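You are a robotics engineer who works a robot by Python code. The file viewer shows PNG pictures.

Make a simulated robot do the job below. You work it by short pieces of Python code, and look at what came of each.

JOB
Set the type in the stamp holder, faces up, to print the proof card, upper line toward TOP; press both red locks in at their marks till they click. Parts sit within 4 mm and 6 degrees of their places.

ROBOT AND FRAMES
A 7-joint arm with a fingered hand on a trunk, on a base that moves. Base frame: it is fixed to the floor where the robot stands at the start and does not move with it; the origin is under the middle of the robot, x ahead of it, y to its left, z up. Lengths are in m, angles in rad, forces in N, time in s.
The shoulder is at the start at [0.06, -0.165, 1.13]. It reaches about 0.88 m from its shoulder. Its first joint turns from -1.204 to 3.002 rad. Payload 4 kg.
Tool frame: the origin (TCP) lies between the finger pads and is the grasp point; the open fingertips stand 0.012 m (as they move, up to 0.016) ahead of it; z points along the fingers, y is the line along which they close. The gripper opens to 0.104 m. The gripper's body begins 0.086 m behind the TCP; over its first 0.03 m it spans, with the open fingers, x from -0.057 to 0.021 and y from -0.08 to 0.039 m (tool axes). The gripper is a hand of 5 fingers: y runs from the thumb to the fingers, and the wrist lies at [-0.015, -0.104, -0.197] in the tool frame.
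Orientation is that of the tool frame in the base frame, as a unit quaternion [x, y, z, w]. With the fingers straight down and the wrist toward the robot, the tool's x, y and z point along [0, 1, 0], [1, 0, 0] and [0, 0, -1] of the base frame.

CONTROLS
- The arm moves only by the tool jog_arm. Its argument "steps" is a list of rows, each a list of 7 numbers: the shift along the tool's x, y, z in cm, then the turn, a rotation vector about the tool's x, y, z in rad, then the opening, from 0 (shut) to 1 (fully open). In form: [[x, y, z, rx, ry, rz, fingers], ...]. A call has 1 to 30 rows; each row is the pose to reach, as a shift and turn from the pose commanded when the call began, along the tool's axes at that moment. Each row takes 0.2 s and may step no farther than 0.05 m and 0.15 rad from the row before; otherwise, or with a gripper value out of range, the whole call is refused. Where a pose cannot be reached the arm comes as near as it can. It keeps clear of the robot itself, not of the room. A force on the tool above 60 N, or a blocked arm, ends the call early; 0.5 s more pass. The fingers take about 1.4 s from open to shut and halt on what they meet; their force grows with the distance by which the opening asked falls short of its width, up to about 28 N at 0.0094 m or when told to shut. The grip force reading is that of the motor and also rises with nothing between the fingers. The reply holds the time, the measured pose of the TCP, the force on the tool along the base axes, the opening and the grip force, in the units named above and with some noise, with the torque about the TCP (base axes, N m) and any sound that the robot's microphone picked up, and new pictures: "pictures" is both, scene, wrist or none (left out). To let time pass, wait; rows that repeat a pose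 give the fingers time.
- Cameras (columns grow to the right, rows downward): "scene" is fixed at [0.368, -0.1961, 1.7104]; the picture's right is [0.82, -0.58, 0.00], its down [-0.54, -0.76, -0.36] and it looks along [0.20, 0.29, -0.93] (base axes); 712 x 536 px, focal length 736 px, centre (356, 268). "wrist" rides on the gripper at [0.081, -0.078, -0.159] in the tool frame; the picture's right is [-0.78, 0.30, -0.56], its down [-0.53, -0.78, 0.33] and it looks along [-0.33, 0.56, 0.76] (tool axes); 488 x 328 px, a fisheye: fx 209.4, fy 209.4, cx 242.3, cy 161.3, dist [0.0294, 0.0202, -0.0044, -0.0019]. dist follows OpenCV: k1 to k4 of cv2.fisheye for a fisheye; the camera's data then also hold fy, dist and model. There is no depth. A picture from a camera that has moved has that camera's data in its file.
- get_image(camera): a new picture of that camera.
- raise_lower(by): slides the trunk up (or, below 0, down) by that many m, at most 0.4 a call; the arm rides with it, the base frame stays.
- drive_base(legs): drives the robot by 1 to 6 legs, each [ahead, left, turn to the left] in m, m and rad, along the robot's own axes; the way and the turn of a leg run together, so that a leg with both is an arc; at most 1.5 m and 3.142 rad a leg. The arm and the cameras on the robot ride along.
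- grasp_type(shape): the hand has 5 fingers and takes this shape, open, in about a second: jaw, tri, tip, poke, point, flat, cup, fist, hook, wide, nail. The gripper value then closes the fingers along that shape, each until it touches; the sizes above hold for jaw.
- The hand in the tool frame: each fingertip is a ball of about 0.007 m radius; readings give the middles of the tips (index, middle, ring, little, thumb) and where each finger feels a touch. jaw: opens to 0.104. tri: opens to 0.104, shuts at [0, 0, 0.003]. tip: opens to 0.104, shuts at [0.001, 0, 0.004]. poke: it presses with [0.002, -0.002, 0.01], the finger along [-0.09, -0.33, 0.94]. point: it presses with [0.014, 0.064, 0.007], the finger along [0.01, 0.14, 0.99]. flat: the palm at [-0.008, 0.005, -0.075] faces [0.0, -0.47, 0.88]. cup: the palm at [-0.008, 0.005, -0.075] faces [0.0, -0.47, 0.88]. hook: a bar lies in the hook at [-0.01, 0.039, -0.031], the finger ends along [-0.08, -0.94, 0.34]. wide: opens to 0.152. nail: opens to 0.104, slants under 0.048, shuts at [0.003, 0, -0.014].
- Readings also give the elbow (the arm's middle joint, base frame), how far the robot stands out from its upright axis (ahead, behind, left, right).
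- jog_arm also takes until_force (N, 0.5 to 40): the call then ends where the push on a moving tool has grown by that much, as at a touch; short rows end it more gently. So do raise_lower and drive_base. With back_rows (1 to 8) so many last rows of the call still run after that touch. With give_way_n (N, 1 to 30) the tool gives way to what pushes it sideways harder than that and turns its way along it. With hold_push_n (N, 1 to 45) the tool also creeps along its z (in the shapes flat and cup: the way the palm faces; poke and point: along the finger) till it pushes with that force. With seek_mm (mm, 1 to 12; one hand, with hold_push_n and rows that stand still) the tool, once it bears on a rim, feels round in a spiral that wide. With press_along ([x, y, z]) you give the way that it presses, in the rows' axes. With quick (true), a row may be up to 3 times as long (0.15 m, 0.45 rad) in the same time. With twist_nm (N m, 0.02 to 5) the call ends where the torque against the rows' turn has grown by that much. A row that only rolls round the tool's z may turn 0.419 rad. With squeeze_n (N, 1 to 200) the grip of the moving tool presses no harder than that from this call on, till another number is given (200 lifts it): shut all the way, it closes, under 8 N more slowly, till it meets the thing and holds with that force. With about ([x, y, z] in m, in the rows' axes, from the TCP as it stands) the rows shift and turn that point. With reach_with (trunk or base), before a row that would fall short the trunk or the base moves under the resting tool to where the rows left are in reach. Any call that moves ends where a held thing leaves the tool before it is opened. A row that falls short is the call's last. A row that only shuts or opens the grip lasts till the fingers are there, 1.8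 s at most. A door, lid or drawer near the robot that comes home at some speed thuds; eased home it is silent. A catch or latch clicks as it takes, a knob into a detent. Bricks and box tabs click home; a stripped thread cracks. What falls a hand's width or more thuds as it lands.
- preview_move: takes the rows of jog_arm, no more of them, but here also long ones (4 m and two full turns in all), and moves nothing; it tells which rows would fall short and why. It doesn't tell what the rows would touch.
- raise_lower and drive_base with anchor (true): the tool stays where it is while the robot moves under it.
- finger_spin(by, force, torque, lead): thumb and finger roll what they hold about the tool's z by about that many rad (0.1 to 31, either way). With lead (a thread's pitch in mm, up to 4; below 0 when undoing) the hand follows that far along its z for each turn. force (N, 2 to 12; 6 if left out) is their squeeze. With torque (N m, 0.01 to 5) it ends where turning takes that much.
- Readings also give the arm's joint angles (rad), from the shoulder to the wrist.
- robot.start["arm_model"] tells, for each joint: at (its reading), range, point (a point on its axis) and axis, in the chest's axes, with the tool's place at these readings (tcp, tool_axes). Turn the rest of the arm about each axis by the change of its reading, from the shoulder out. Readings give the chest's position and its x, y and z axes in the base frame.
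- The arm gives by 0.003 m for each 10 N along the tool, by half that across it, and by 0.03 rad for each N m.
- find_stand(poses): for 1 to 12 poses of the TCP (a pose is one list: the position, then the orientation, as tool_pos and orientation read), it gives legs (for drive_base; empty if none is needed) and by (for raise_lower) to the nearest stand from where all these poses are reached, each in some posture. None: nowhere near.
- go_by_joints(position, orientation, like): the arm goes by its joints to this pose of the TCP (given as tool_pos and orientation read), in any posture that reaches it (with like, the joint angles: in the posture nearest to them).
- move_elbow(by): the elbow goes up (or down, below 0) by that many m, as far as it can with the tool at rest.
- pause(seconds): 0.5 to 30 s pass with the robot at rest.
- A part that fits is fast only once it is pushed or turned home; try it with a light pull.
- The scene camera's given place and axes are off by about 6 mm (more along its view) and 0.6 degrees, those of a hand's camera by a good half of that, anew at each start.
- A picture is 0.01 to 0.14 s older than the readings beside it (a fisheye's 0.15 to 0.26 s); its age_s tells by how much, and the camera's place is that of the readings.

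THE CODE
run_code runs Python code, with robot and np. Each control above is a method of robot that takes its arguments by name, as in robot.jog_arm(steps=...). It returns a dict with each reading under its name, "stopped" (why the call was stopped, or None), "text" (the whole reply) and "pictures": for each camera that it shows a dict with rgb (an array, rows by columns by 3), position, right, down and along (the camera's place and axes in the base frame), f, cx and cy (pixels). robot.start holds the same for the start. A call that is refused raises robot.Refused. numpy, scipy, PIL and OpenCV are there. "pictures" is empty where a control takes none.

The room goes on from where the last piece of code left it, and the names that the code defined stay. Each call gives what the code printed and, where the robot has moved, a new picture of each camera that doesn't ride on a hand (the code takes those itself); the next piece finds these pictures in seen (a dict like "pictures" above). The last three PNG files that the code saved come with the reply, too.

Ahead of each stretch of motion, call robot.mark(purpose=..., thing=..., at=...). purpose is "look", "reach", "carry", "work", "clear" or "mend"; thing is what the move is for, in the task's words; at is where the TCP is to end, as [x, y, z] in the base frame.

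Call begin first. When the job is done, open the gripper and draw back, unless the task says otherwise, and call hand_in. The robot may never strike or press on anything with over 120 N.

Request:
begin()

```text
The code runs in /workdir/runs/start0.
time: 0.0
tool_pos: [0.4754, -0.1307, 1.096]
orientation: [0.707, 0.707, 0.0, -0.001]
wrist_force: [0.3, -0.6, 0.9]
ft_torque: [-0.02, 0.03, -0.01]
finger_gap: 0.1034
gripper_force: 0.1
shape: jaw
fingertips: [[0.0063, 0.0579, 0.0038], [-0.0109, 0.059, 0.0036], [-0.0277, 0.0594, 0.0001], [-0.0434, 0.0573, -0.0188], [0.0003, -0.0594, 0.0021]]
joint angles: [1.44, 0.796, -0.822, 2.149, -1.953, 1.948, -2.065]
elbow: [0.3083, -0.3963, 1.1086]
trunk travel left (down, up): [-0.625, 0.285]
robot x, y, heading: [0.003, -0.0011, 0.001]
stands out: [0.551, 0.24, 0.24, 0.478]
chest position: [0.0025, -0.0027, 1.1314]
chest axes: [[1.0, 0.0, -0.0024], [0.0, 1.0, 0.0026], [0.0024, -0.0026, 1.0]]
at 0 s; pictures: scene
```

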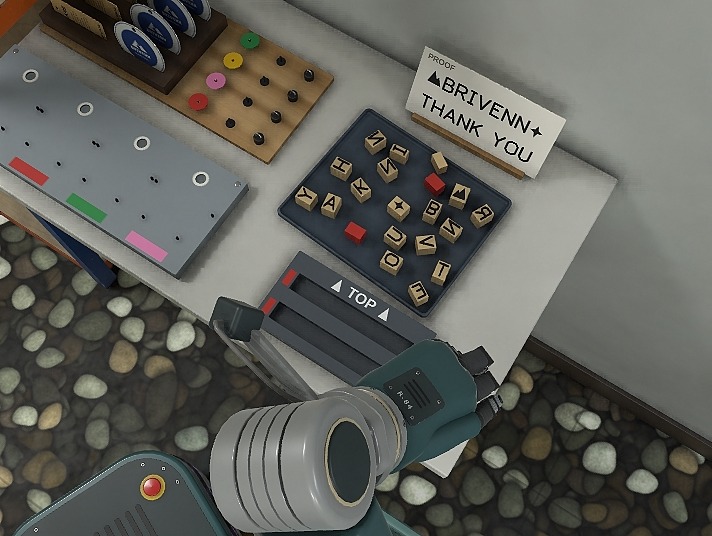

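```python
import cv2, json
from PIL import Image
print({k:(v if k not in('pictures',) else None) for k,v in robot.start.items()})
s=robot.get_image(camera='scene'); w=robot.get_image(camera='wrist')
print(s.keys())
S=s['pictures']['scene']; W=w['pictures']['wrist']
print({k:v for k,v in S.items() if k!='rgb'}); print({k:v for k,v in W.items() if k!='rgb'})
Image.fromarray(S['rgb']).crop((250,30,590,400)).resize((1360,1480),Image.LANCZOS).save('a.png')
Image.fromarray(W['rgb']).resize((1464,984),Image.LANCZOS).save('b.png')
```

```text
{'stopped': None, 'text': 'time: 0.0\ntool_pos: [0.4754, -0.1307, 1.096]\norientation: [0.707, 0.707, 0.0, -0.001]\nwrist_force: [0.3, -0.6, 0.9]\nft_torque: [-0.02, 0.03, -0.01]\nfinger_gap: 0.1034\ngripper_force: 0.1\nshape: jaw\nfingertips: [[0.0063, 0.0579, 0.0038], [-0.0109, 0.059, 0.0036], [-0.0277, 0.0594, 0.0001], [-0.0434, 0.0573, -0.0188], [0.0003, -0.0594, 0.0021]]\njoint angles: [1.44, 0.796, -0.822, 2.149, -1.953, 1.948, -2.065]\nelbow: [0.3083, -0.3963, 1.1086]\ntrunk travel left (down, up): [-0.625, 0.285]\nrobot x, y, heading: [0.003, -0.0011, 0.001]\nstands out: [0.551, 0.24, 0.24, 0.478]\nchest position: [0.0025, -0.0027, 1.1314]\nchest axes: [[1.0, 0.0, -0.0024], [0.0, 1.0, 0.0026], [0.0024, -0.0026, 1.0]]', 'time': 0.0, 'tool_pos': [0.4754, -0.1307, 1.096], 'orientation': [0.707, 0.707, 0.0, -0.001], 'wrist_force': [0.3, -0.6, 0.9], 'ft_torque': [-0.02, 0.03, -0.01], 'finger_gap': 0.1034, 'gripper_force': 0.1, 'shape': 'jaw', 'fingertips': [[0.0063, 0.0579, 0.0038], [-0.0109, 0.059, 0.0036], [-0.0277, 0.0594, 0.0001], [-0.0434, 0.0573, -0.0188], [0.0003, -0.0594, 0.0021]], 'joint angles': [1.44, 0.796, -0.822, 2.149, -1.953, 1.948, -2.065], 'elbow': [0.3083, -0.3963, 1.1086], 'trunk travel left (down, up)': [-0.625, 0.285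], 'robot x, y, heading': [0.003, -0.0011, 0.001], 'stands out': [0.551, 0.24, 0.24, 0.478], 'chest position': [0.0025, -0.0027, 1.1314], 'chest axes': [[1.0, 0.0, -0.0024], [0.0, 1.0, 0.0026], [0.0024, -0.0026, 1.0]], 'pictures': None, 'arm_model': {'at': [1.44042, 0.79674, -0.8224, 2.1492, -1.95302, 1.94726, -2.06438], 'range': [[-1.15192, 2.96706], [-0.40143, 2.56563], [-2.56563, 2.56563], [0.03491, 2.51327], [-2.86234, 2.86234], [-2.00713, 2.00713], [-3.00197, 3.00197]], 'point': [[0.0573, -0.0921, 0.0003], [0.0573, -0.1621, 0.0005], [0.128, -0.235, -0.0084], [0.3052, -0.395, -0.0171], [0.3366, -0.3172, 0.045], [0.3646, -0.1385, 0.1659], [0.3979, -0.1387, 0.1221]], 'axis': [[0.0, -1.0, 0.0026], [-0.1276, -0.0026, -0.9918], [0.6934, -0.7153, -0.0873], [-0.3891, -0.4737, 0.7901], [0.1287, 0.8213, 0.5558], [-0.7012, 0.4717, -0.5347], [0.6049, -0.0035, -0.7963]], 'slides': [False, False, False, False, False, False, False], 'tcp': [0.4698, -0.1244, -0.031], 'tool_axes': [[0.0002, 1.0, -0.0042], [1.0, -0.0002, 0.0038], [0.0038, -0.0042, -1.0]]}}
dict_keys(['stopped', 'text', 'taken', 'pictures'])
{'position': array([ 0.368 , -0.1961,  1.7104]), 'right': array([ 0.8181, -0.5751,  0.    ]), 'down': array([-0.5376, -0.7648, -0.3552]), 'along': array([ 0.2042,  0.2906, -0.9348]), 'f': 736.3, 'cx': 356.0, 'cy': 268.0, 'age_s': 0.078}
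{'position': array([ 0.3962, -0.049 ,  1.2545]), 'right': array([ 0.2945, -0.7775,  0.5557]), 'down': array([-0.7778, -0.5329, -0.3332]), 'along': array([ 0.5551, -0.3341, -0.7618]), 'f': 209.4, 'cx': 242.3, 'cy': 161.3, 'fy': 209.4, 'dist': array([ 0.0294,  0.0202, -0.0044, -0.0019]), 'model': 'fisheye', 'age_s': 0.191}
at 0 s; pictures: a.png, b.png
```

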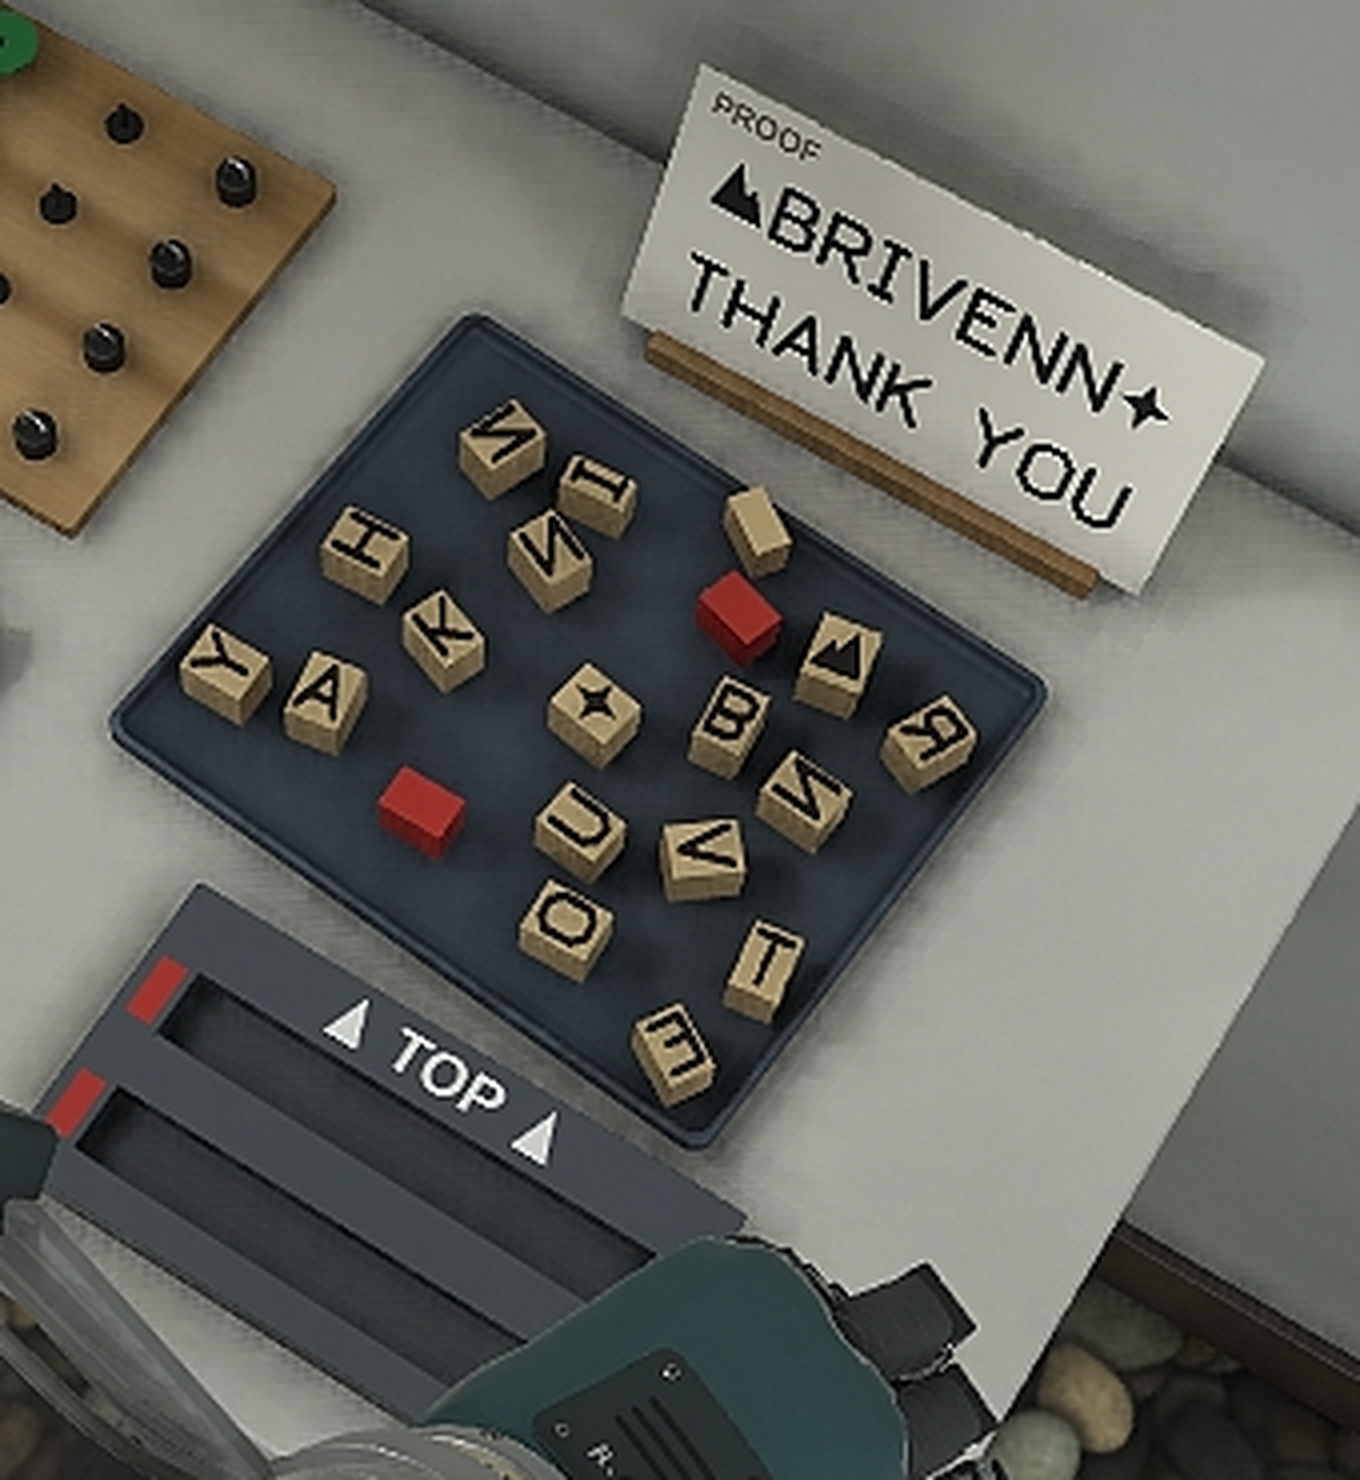

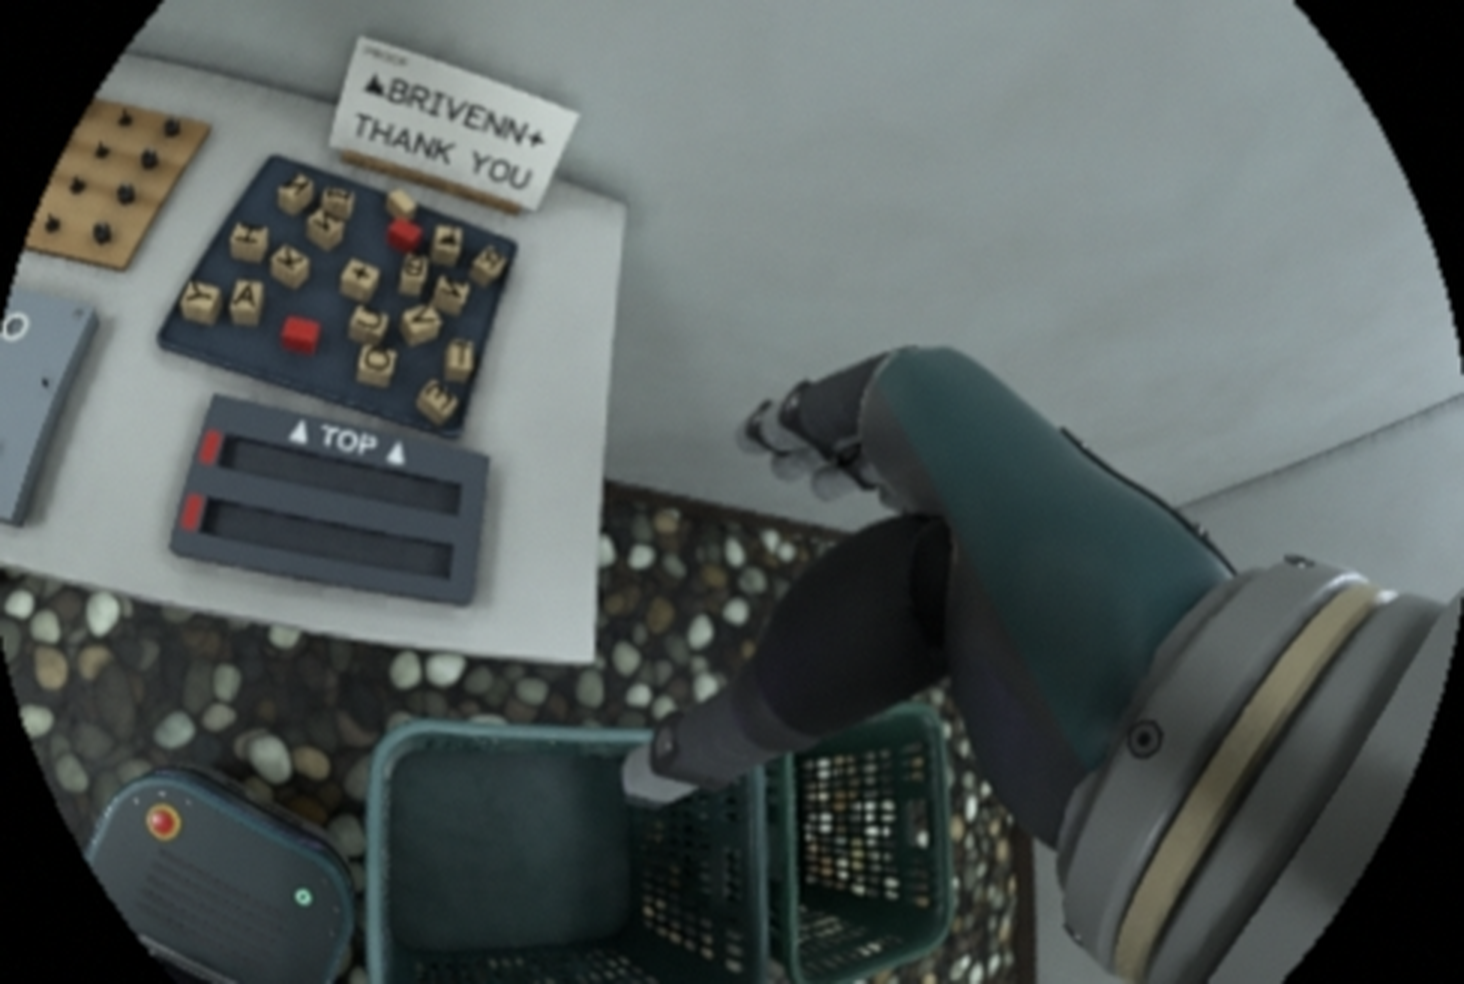

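```python
from scipy.spatial.transform import Rotation as Rot
def grab(cam,n=8):
    ps=[robot.get_image(camera=cam)['pictures'][cam] for _ in range(n)]
    P=dict(ps[-1]); P['rgb']=np.mean([p['rgb'].astype(np.float32) for p in ps],0)
    for k in('position','right','down','along'): P[k]=np.mean([p[k] for p in ps],0)
    return P
S0=grab('scene',12); W0=grab('wrist',12)
def crop(P,box,sc,fn=None,gain=1.0,grid=0):
    x0,y0,x1,y1=box
    im=np.clip(P['rgb'][y0:y1,x0:x1].astype(np.float32)*gain,0,255)
    im=cv2.resize(im,None,fx=sc,fy=sc,interpolation=cv2.INTER_CUBIC)
    im=np.clip(im,0,255).astype(np.uint8)
    if grid:
        for x in range((x0//grid+1)*grid,x1,grid):
            X=int((x-x0+.5)*sc); cv2.line(im,(X,0),(X,12),(255,255,0),1); cv2.putText(im,str(x),(X+2,24),0,.45,(255,255,0),1)
        for y in range((y0//grid+1)*grid,y1,grid):
            Y=int((y-y0+.5)*sc); cv2.line(im,(0,Y),(12,Y),(255,255,0),1); cv2.putText(im,str(y),(14,Y+4),0,.45,(255,255,0),1)
    if fn: Image.fromarray(im).save(fn)
    return im
crop(S0,(280,115,420,255),10,'a.png',1.3,10)
crop(S0,(370,140,510,320),8,'b.png',1.3,10)
crop(W0,(40,40,220,230),7,'c.png',1.3,10);
```

```text
at 0 s; pictures: a.png, b.png, c.png
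```

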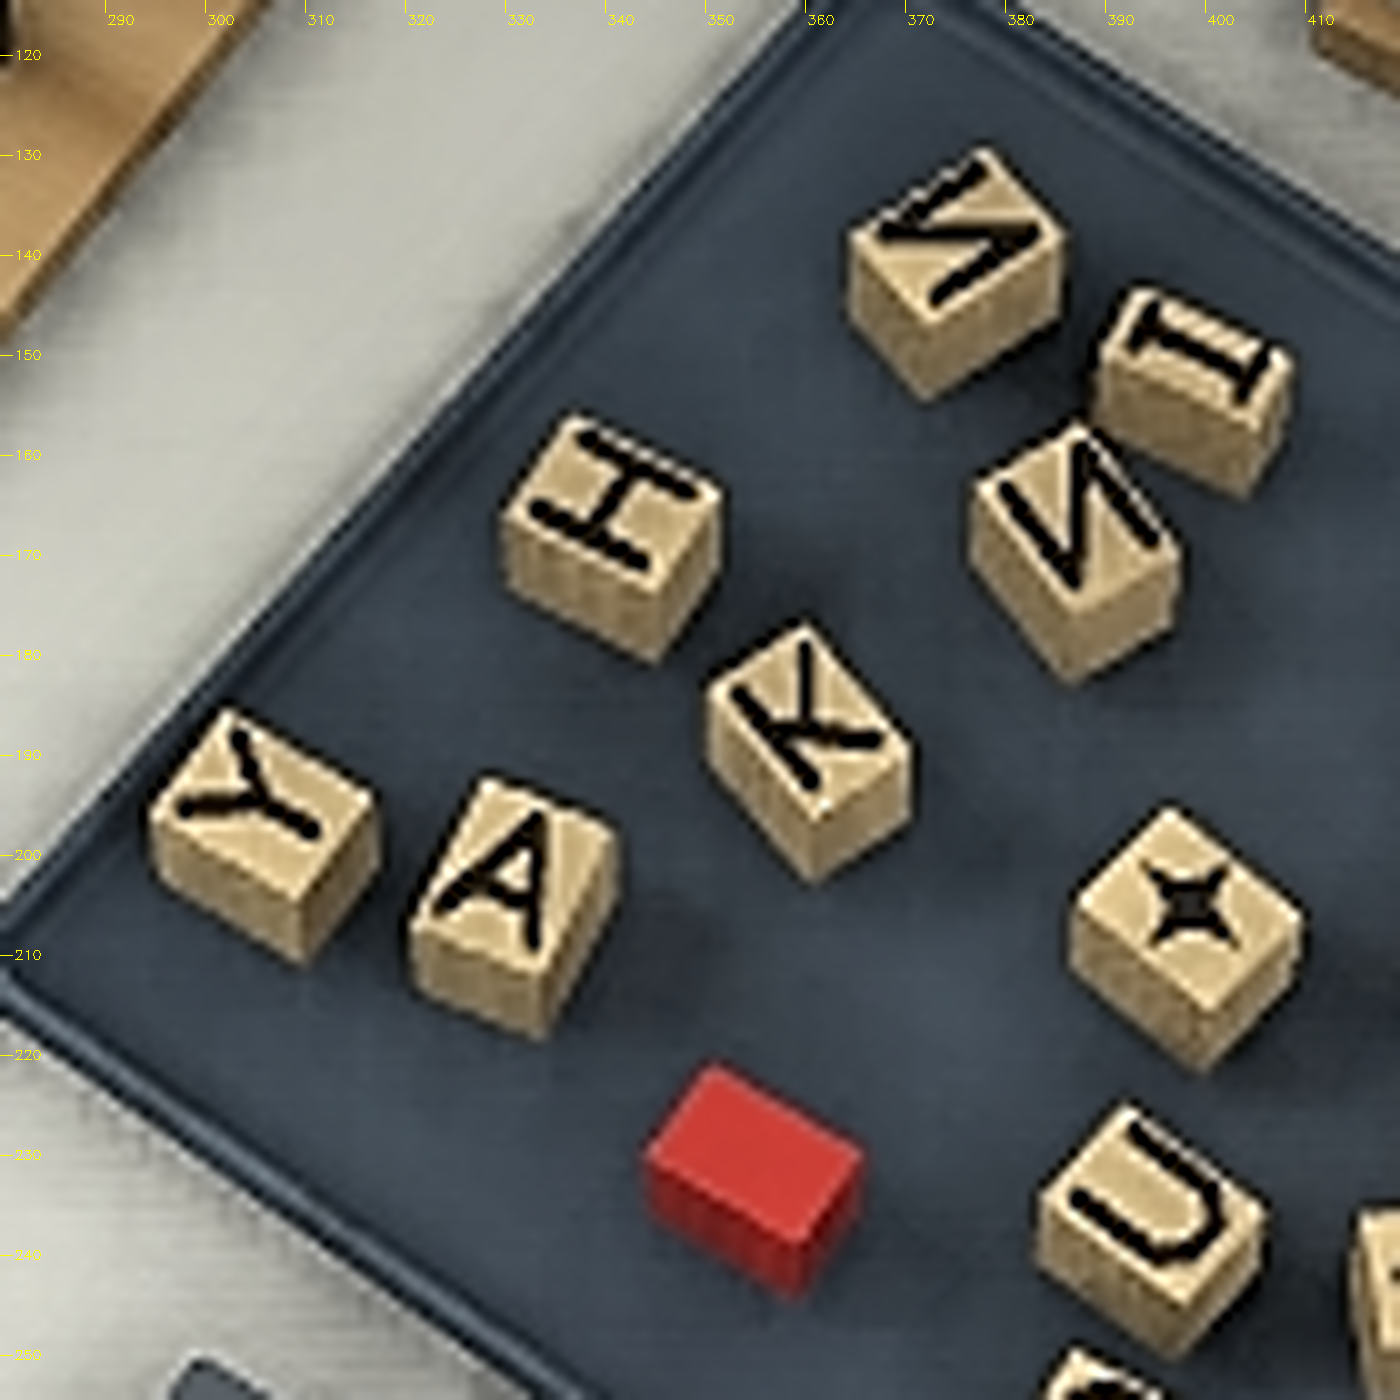

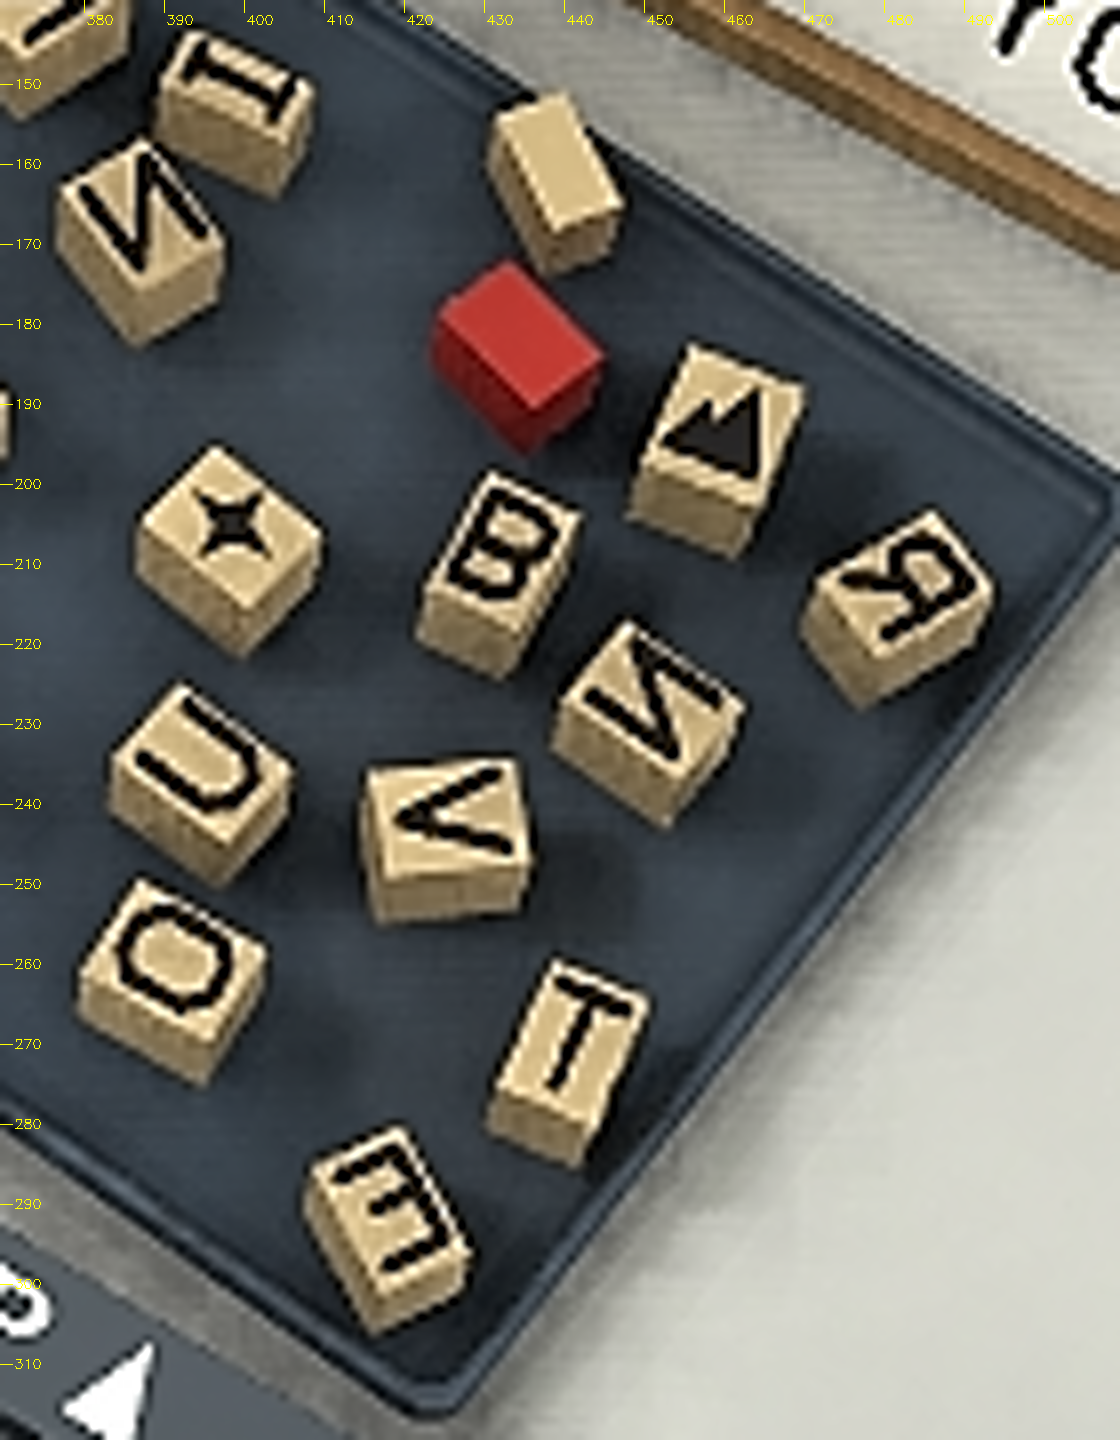

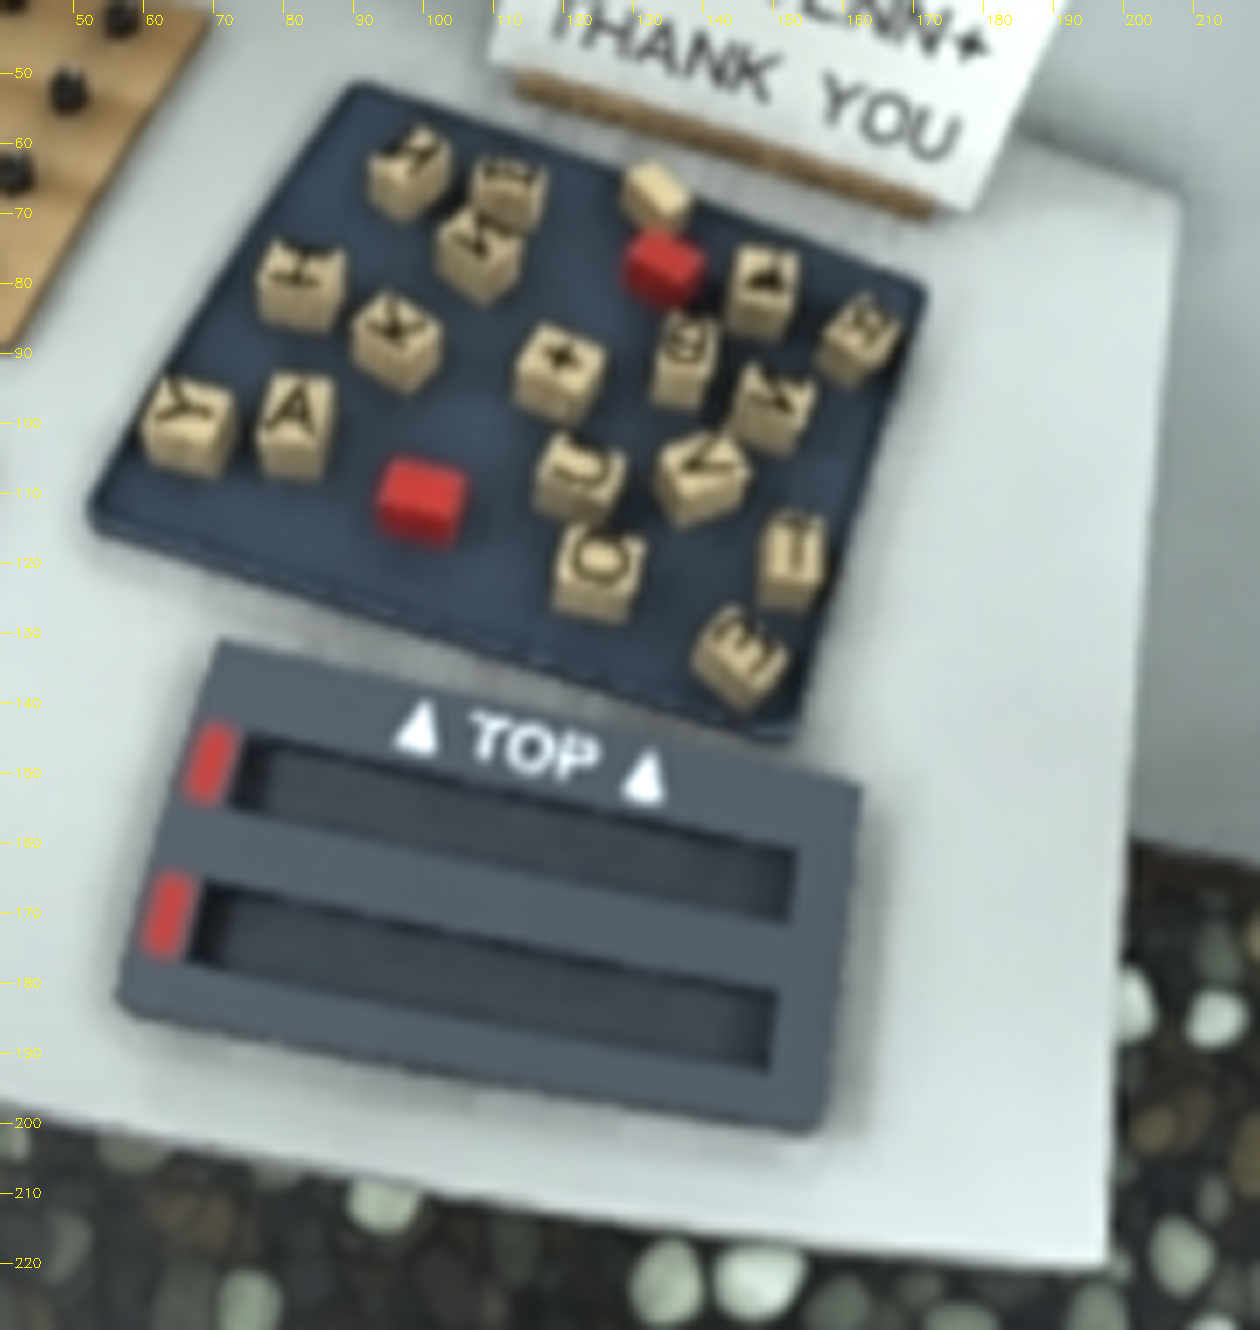

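```python
def ray(P,u,v):
    x=(u-P['cx'])/P['f']; y=(v-P['cy'])/P.get('fy',P['f'])
    if P.get('model')=='fisheye':
        td=np.hypot(x,y); k=P['dist']; t=td
        for _ in range(20): t=td/(1+k[0]*t**2+k[1]*t**4+k[2]*t**6+k[3]*t**8)
        d=np.array([np.sin(t)*x/max(td,1e-9),np.sin(t)*y/max(td,1e-9),np.cos(t)])
    else: d=np.array([x,y,1.])
    d=d[0]*P['right']+d[1]*P['down']+d[2]*P['along']
    return d/np.linalg.norm(d)
def proj(P,X):
    X=np.asarray(X,float); D=X-P['position']
    x=D@P['right']; y=D@P['down']; z=D@P['along']
    if P.get('model')=='fisheye':
        r=np.hypot(x,y); t=np.arctan2(r,z); k=P['dist']
        td=t*(1+k[0]*t**2+k[1]*t**4+k[2]*t**6+k[3]*t**8)
        s=td/np.maximum(r,1e-12)
        return np.stack([P['cx']+P['f']*x*s,P['cy']+P['fy']*y*s],-1)
    return np.stack([P['cx']+P['f']*x/z,P['cy']+P['f']*y/z],-1)
def onz(P,u,v,z):
    d=ray(P,u,v); return P['position']+d*(z-P['position'][2])/d[2]
def tri(obs):
    A=np.zeros((3,3));b=np.zeros(3)
    for P,u,v in obs:
        d=ray(P,u,v);M=np.eye(3)-np.outer(d,d);A+=M;b+=M@P['position']
    X=np.linalg.solve(A,b)
    return X,[np.linalg.norm(np.cross(X-P['position'],ray(P,u,v))) for P,u,v in obs]
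wc=lambda x,y:(40+x/7-.5,40+y/7-.5)
sa=lambda x,y:(280+x/10-.5,115+y/10-.5)
sb=lambda x,y:(370+x/8-.5,140+y/8-.5)
so=lambda x,y:(250+x/4-.5,30+y/4-.5)
for n,a,b in [('star',sa(1188,903),wc(563,355)),('red1',sa(753,1152),wc(424,488)),('tabFR',(617,180),wc(1180,197)),('tabNR',(445,477),wc(1106,1267)),
  ('holdTL',so(200,884),wc(221,640)),('holdTR',so(747,1218),wc(862,788)),('mark1',so(157,990),wc(211,762)),('mark2',so(77,1103),wc(168,915)),('tri1',so(349,1027),wc(419,731)),('tri2',so(538,1142),wc(645,781)),
  ('O',sb(175,958),wc(600,560)),('blank',sb(558,160),wc(657,187)),('Y',sa(258,798),wc(188,406)),('red2',sb(520,335),wc(663,255))]:
    X,e=tri([(S0,*a),(W0,*b)]); print(n,X.round(4),np.round(e,4))
def ortho(P,z,x0,x1,y0,y1,res=0.0002,gain=1.3,fn=None,grid=0.01):
    xs=np.arange(x1,x0,-res); ys=np.arange(y1,y0,-res)
    G=np.stack([*np.meshgrid(xs,ys,indexing='ij'),np.full((len(xs),len(ys)),z)],-1)
    uv=proj(P,G).astype(np.float32)
    im=cv2.remap(P['rgb'].astype(np.float32),uv[...,0],uv[...,1],cv2.INTER_CUBIC)
    im=np.ascontiguousarray(np.clip(im*gain,0,255).astype(np.uint8))
    if grid:
        for k in range(int(np.ceil(x0/grid)),int(np.floor(x1/grid))+1):
            r=int(round((x1-k*grid)/res)); cv2.line(im,(0,r),(10,r),(255,255,0),1); cv2.putText(im,'%d'%round(k*grid*1000),(12,r+4),0,.4,(255,255,0),1)
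        for k in range(int(np.ceil(y0/grid)),int(np.floor(y1/grid))+1):
            c=int(round((y1-k*grid)/res)); cv2.line(im,(c,0),(c,10),(255,255,0),1); cv2.putText(im,'%d'%round(k*grid*1000),(c-10,22),0,.4,(255,255,0),1)
    if fn: Image.fromarray(im).save(fn)
    return im
```

```text
star [0.6398 0.0993 0.8836] [0. 0.]
red1 [0.5738 0.0982 0.8937] [0.0009 0.0009]
tabFR [ 0.9145 -0.0183  0.8395] [0.004 0.004]
tabNR [ 0.5036 -0.1902  0.824 ] [0.0071 0.0071]
holdTL [0.5023 0.1071 0.9084] [0.0023 0.0023]
holdTR [ 0.5863 -0.0524  0.8603] [0.0043 0.0043]
mark1 [0.4685 0.0738 0.9459] [0.0018 0.0018]
mark2 [0.4238 0.0243 1.0502] [0.0014 0.0014]
tri1 [0.5116 0.048  0.9118] [0.0014 0.0014]
tri2 [ 0.5442 -0.0019  0.88  ] [0.0038 0.0038]
O [0.5896 0.0462 0.8863] [0.0013 0.0013]
blank [0.7272 0.1274 0.8672] [0.0003 0.0003]
Y [0.5541 0.1726 0.8881] [0.0035 0.0035]
red2 [0.7013 0.1047 0.8713] [0.0008 0.0008]
at 0 s; pictures: none, as the robot has not moved
```

```python
ortho(S0,0.885,0.38,0.78,-0.12,0.25,res=0.0003,fn='a.png',grid=0.02)
ortho(W0,0.885,0.38,0.78,-0.12,0.25,res=0.0003,fn='b.png',grid=0.02);
crop(S0,(410,40,570,185),8,'c.png',1.2,10);
```

```text
at 0 s; pictures: a.png, b.png, c.png
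```

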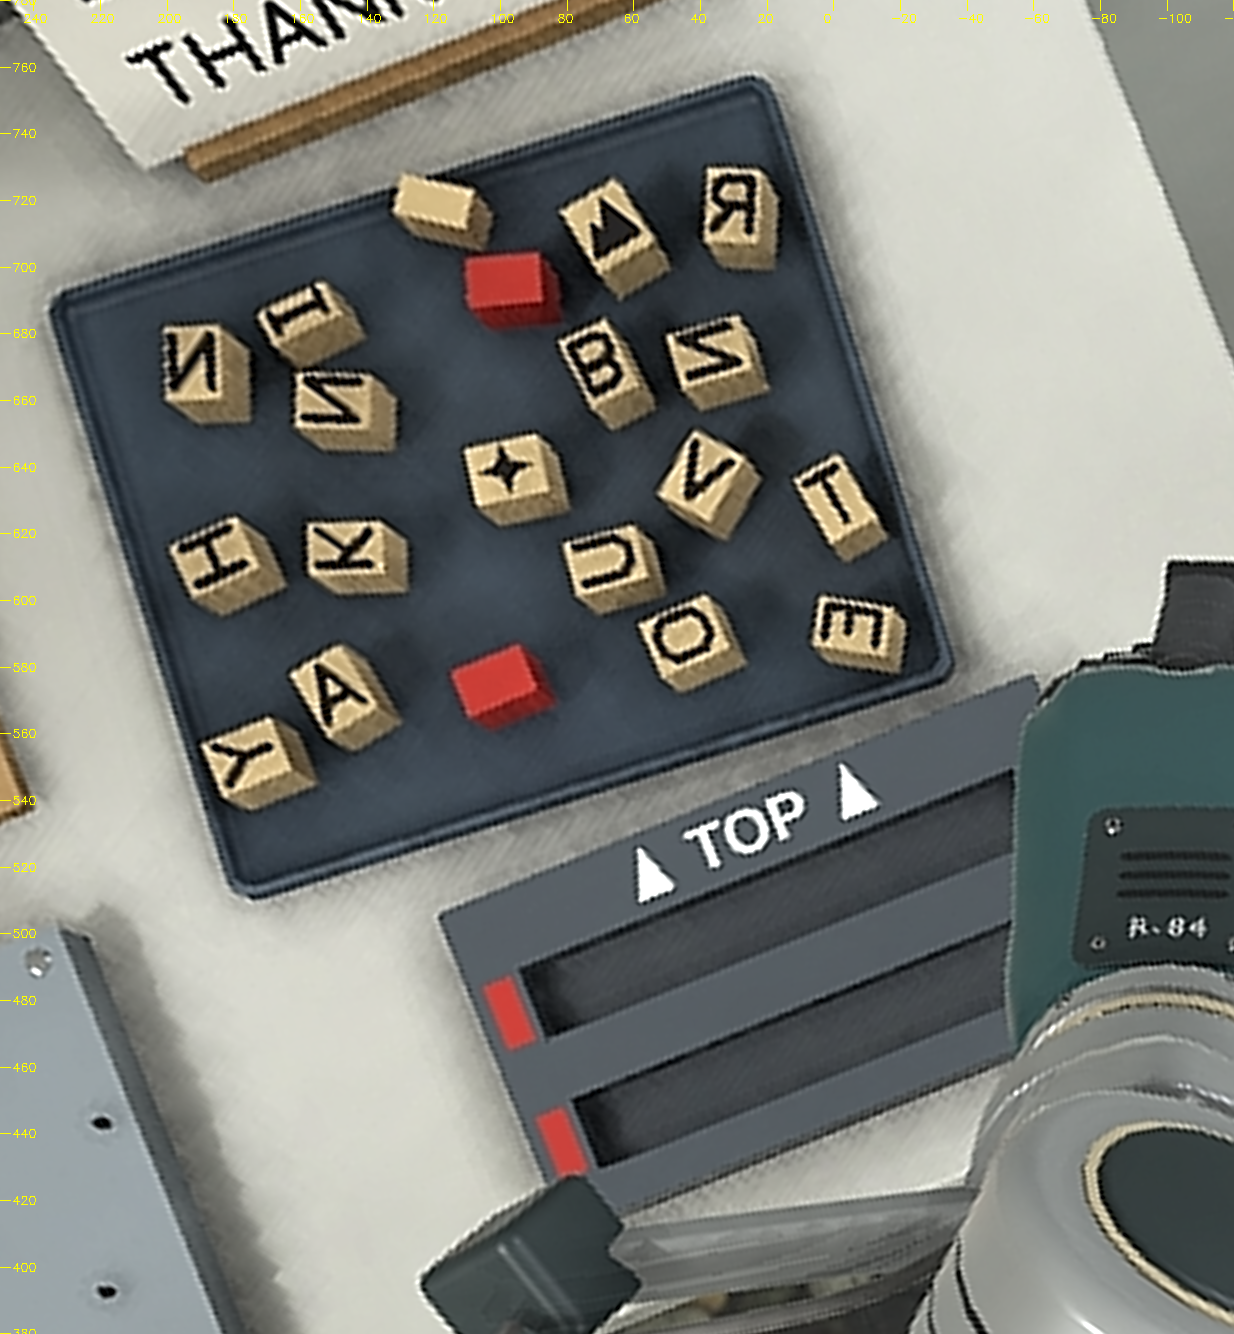

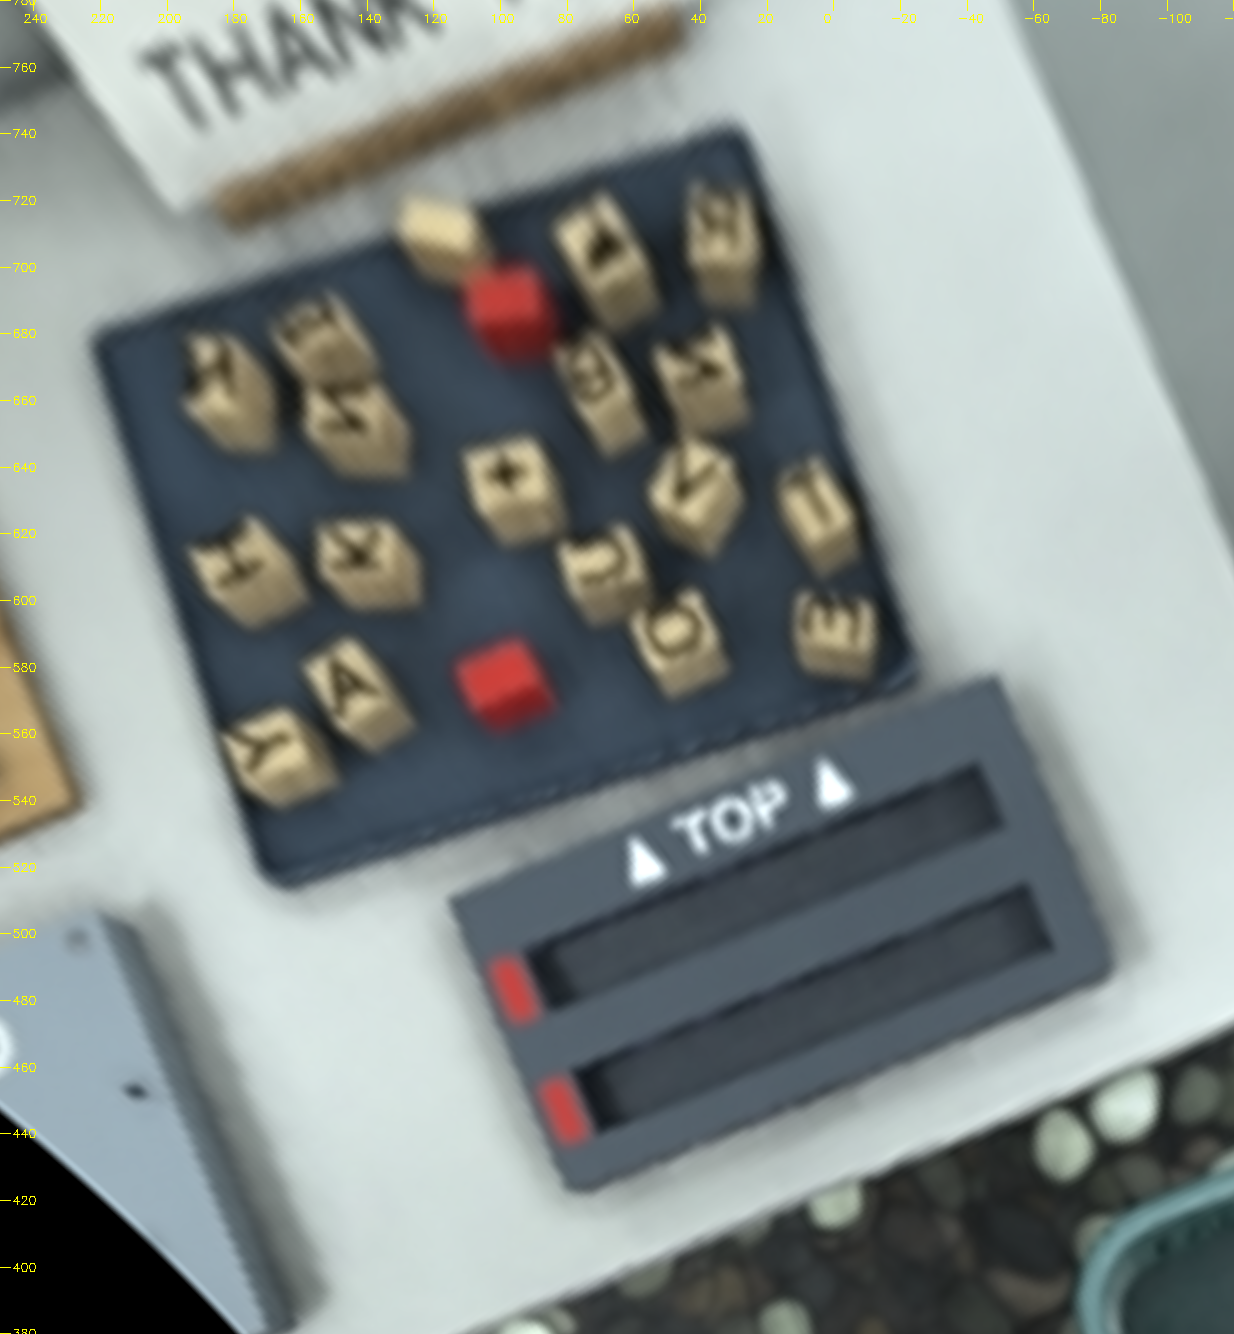

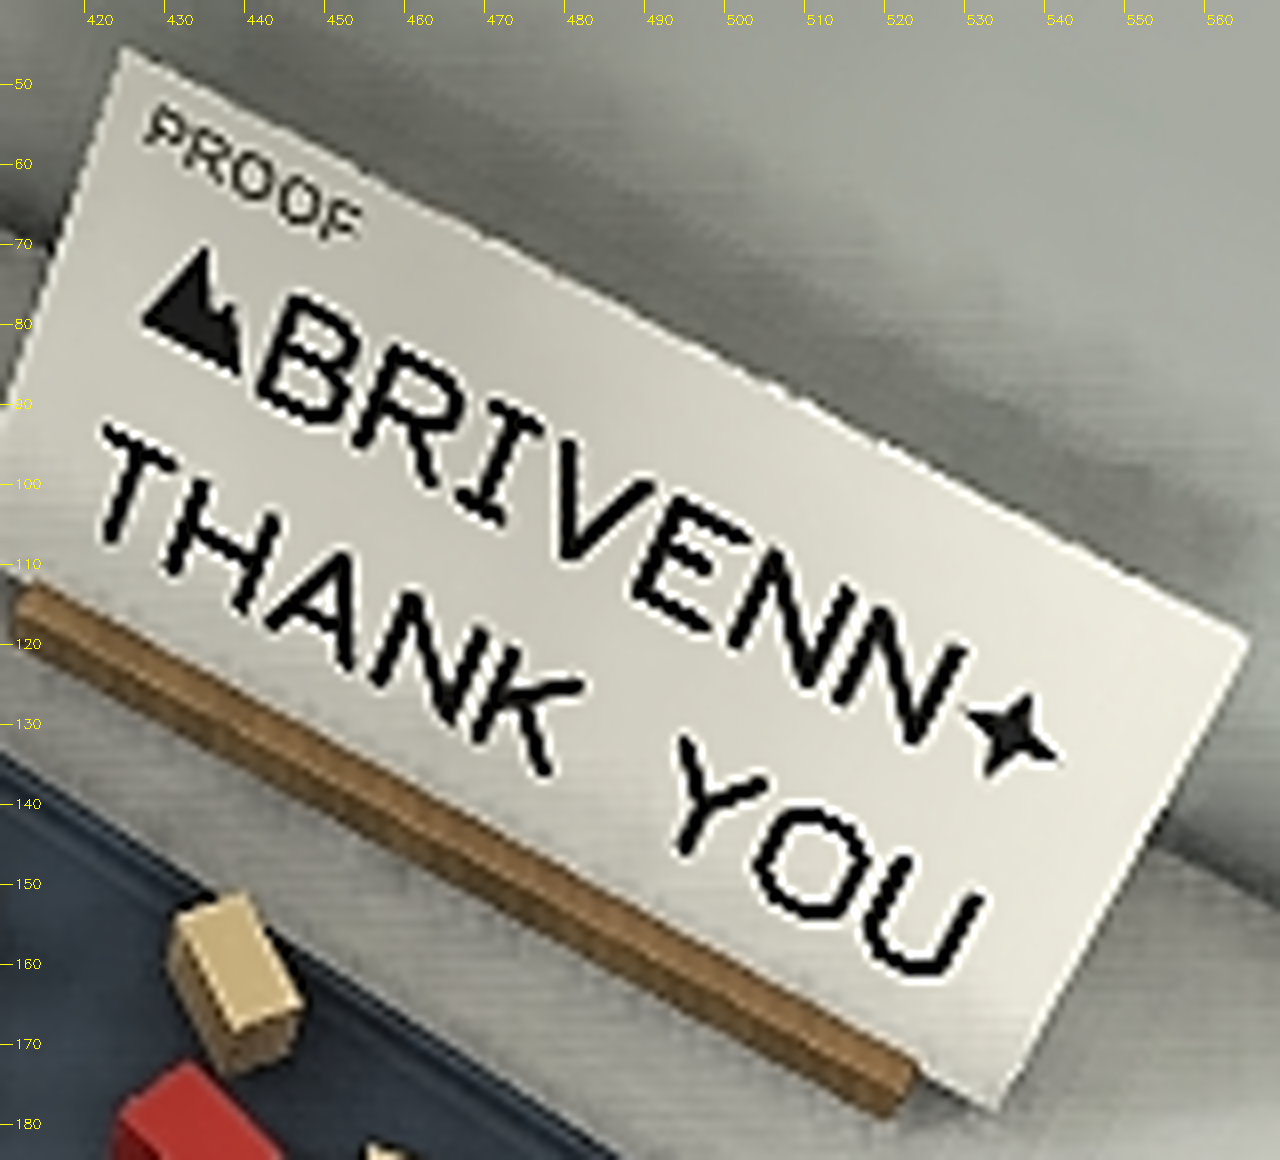

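```python
AM=robot.start['arm_model']
q0=np.array(AM['at']); JR=np.array(AM['range']); JP=np.array(AM['point']); JA=np.array(AM['axis']); JA/=np.linalg.norm(JA,axis=1)[:,None]
T0p=np.array(AM['tcp']); T0R=np.array(AM['tool_axes']).T
def rod(a,t):
    K=np.array([[0,-a[2],a[1]],[a[2],0,-a[0]],[-a[1],a[0],0]]); return np.eye(3)+np.sin(t)*K+(1-np.cos(t))*K@K
def fk(q):
    R=np.eye(3);p=np.zeros(3);pts=[];axs=[]
    for i in range(7):
        pts.append(R@JP[i]+p);axs.append(R@JA[i])
        Ri=rod(JA[i],q[i]-q0[i]); p=p+R@(JP[i]-Ri@JP[i]); R=R@Ri
    return R@T0p+p,R@T0R,np.array(pts),np.array(axs)
def Rpsi(deg):
    a=np.radians(deg); y=np.array([np.cos(a),np.sin(a),0]); z=np.array([0,0,-1.]); return np.stack([np.cross(y,z),y,z],1)
def ik(p,R,q,it=60):
    q=q.copy(); mid=JR.mean(1); half=(JR[:,1]-JR[:,0])/2
    for k in range(it):
        pp,RR,pts,axs=fk(q)
        e=np.r_[p-pp,0.3*Rot.from_matrix(R@RR.T).as_rotvec()]
        J=np.vstack([np.cross(axs,pp-pts).T,0.3*axs.T])
        Ji=J.T@np.linalg.inv(J@J.T+1e-4*np.eye(6))
        g=-((q-mid)/half)**7*0.3*(k<it-10)
        dq=Ji@e+(np.eye(7)-Ji@J)@g
        dq*=min(1,0.3/max(abs(dq).max(),1e-9))
        q=np.clip(q+dq,JR[:,0]+.01,JR[:,1]-.01)
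    return q,np.linalg.norm(e),np.min(np.minimum(q-JR[:,0],JR[:,1]-q))
def tochest(st,p,R):
    Rz=Rot.from_euler('z',st[2]).as_matrix(); return Rz.T@(np.array(p)-[st[0],st[1],st[3]]),Rz.T@R
def sweep(st,p,psis):
    out={}
    qs,_,_=ik(*tochest(st,p,Rpsi(22)),q0)
    for sgn in(1,-1):
        q=qs.copy()
        for ps in range(22,22+sgn*200,sgn*15):
            q,e,m=ik(*tochest(st,p,Rpsi(ps)),q,25); out[ps]=(e,m,q)
            if e>0.003: break
    ok=[k for k in out if out[k][0]<0.003]
    return (min(ok),max(ok)) if ok else None,out
print('leg',onz(S0,110,283,0),onz(S0,30,212,0.75), 'edge',onz(S0,445,477,.815),onz(S0,190,313,.815),onz(S0,617,180,.815))
pts={'hold':(0.53,0.0,0.84),'K':(0.625,0.165,0.84),'N1':(0.69,0.21,0.84),'blank':(0.735,0.135,0.84),'B':(0.69,0.085,0.84)}
for st in [(0,0,0,1.13),(0.05,0.2,0.37,1.13),(0.05,0.2,0.37,1.28),(0.05,0.2,0.37,1.40),(0.05,0.2,0,1.28),(0.03,0.25,0,1.28),(0.1,0.05,0.6,1.28),(0.05,0.2,0.7,1.28)]:
    print(st,{k:sweep(st,p,None)[0] for k,p in pts.items()})
```

```text
leg [0.22260038 0.65209872 0.        ] [0.24408156 0.44226832 0.75      ] edge [ 0.49811259 -0.19264574  0.815     ] [0.35573869 0.15355258 0.815     ] [ 0.9283583  -0.01734305  0.815     ]
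(0, 0, 0, 1.13) {'hold': (-173, 52), 'K': (-38, 52), 'N1': (-8, 37), 'blank': (-8, 22), 'B': (-53, 37)}
(0.05, 0.2, 0.37, 1.13) {'hold': (-173, 127), 'K': (-173, 52), 'N1': (-173, 37), 'blank': (-128, 37), 'B': (-173, 37)}
(0.05, 0.2, 0.37, 1.28) {'hold': None, 'K': (-173, 52), 'N1': (-113, 37), 'blank': (-98, 37), 'B': (-143, 37)}
(0.05, 0.2, 0.37, 1.4) {'hold': (22, 82), 'K': (22, 97), 'N1': (-83, 82), 'blank': (-68, 67), 'B': (-98, 82)}
(0.05, 0.2, 0, 1.28) {'hold': (-173, 37), 'K': (-128, 37), 'N1': (-68, 37), 'blank': (-68, 22), 'B': (-98, 22)}
(0.03, 0.25, 0, 1.28) {'hold': (-173, 37), 'K': (-128, 37), 'N1': (-83, 37), 'blank': (-68, 22), 'B': (-98, 22)}
(0.1, 0.05, 0.6, 1.28) {'hold': None, 'K': (-173, 67), 'N1': (-128, 67), 'blank': (-128, 52), 'B': (-173, 52)}
(0.05, 0.2, 0.7, 1.28) {'hold': (22, 127), 'K': (-173, 52), 'N1': (-173, 52), 'blank': (-128, 37), 'B': (-173, 37)}
at 0 s; pictures: none, as the robot has not moved
```

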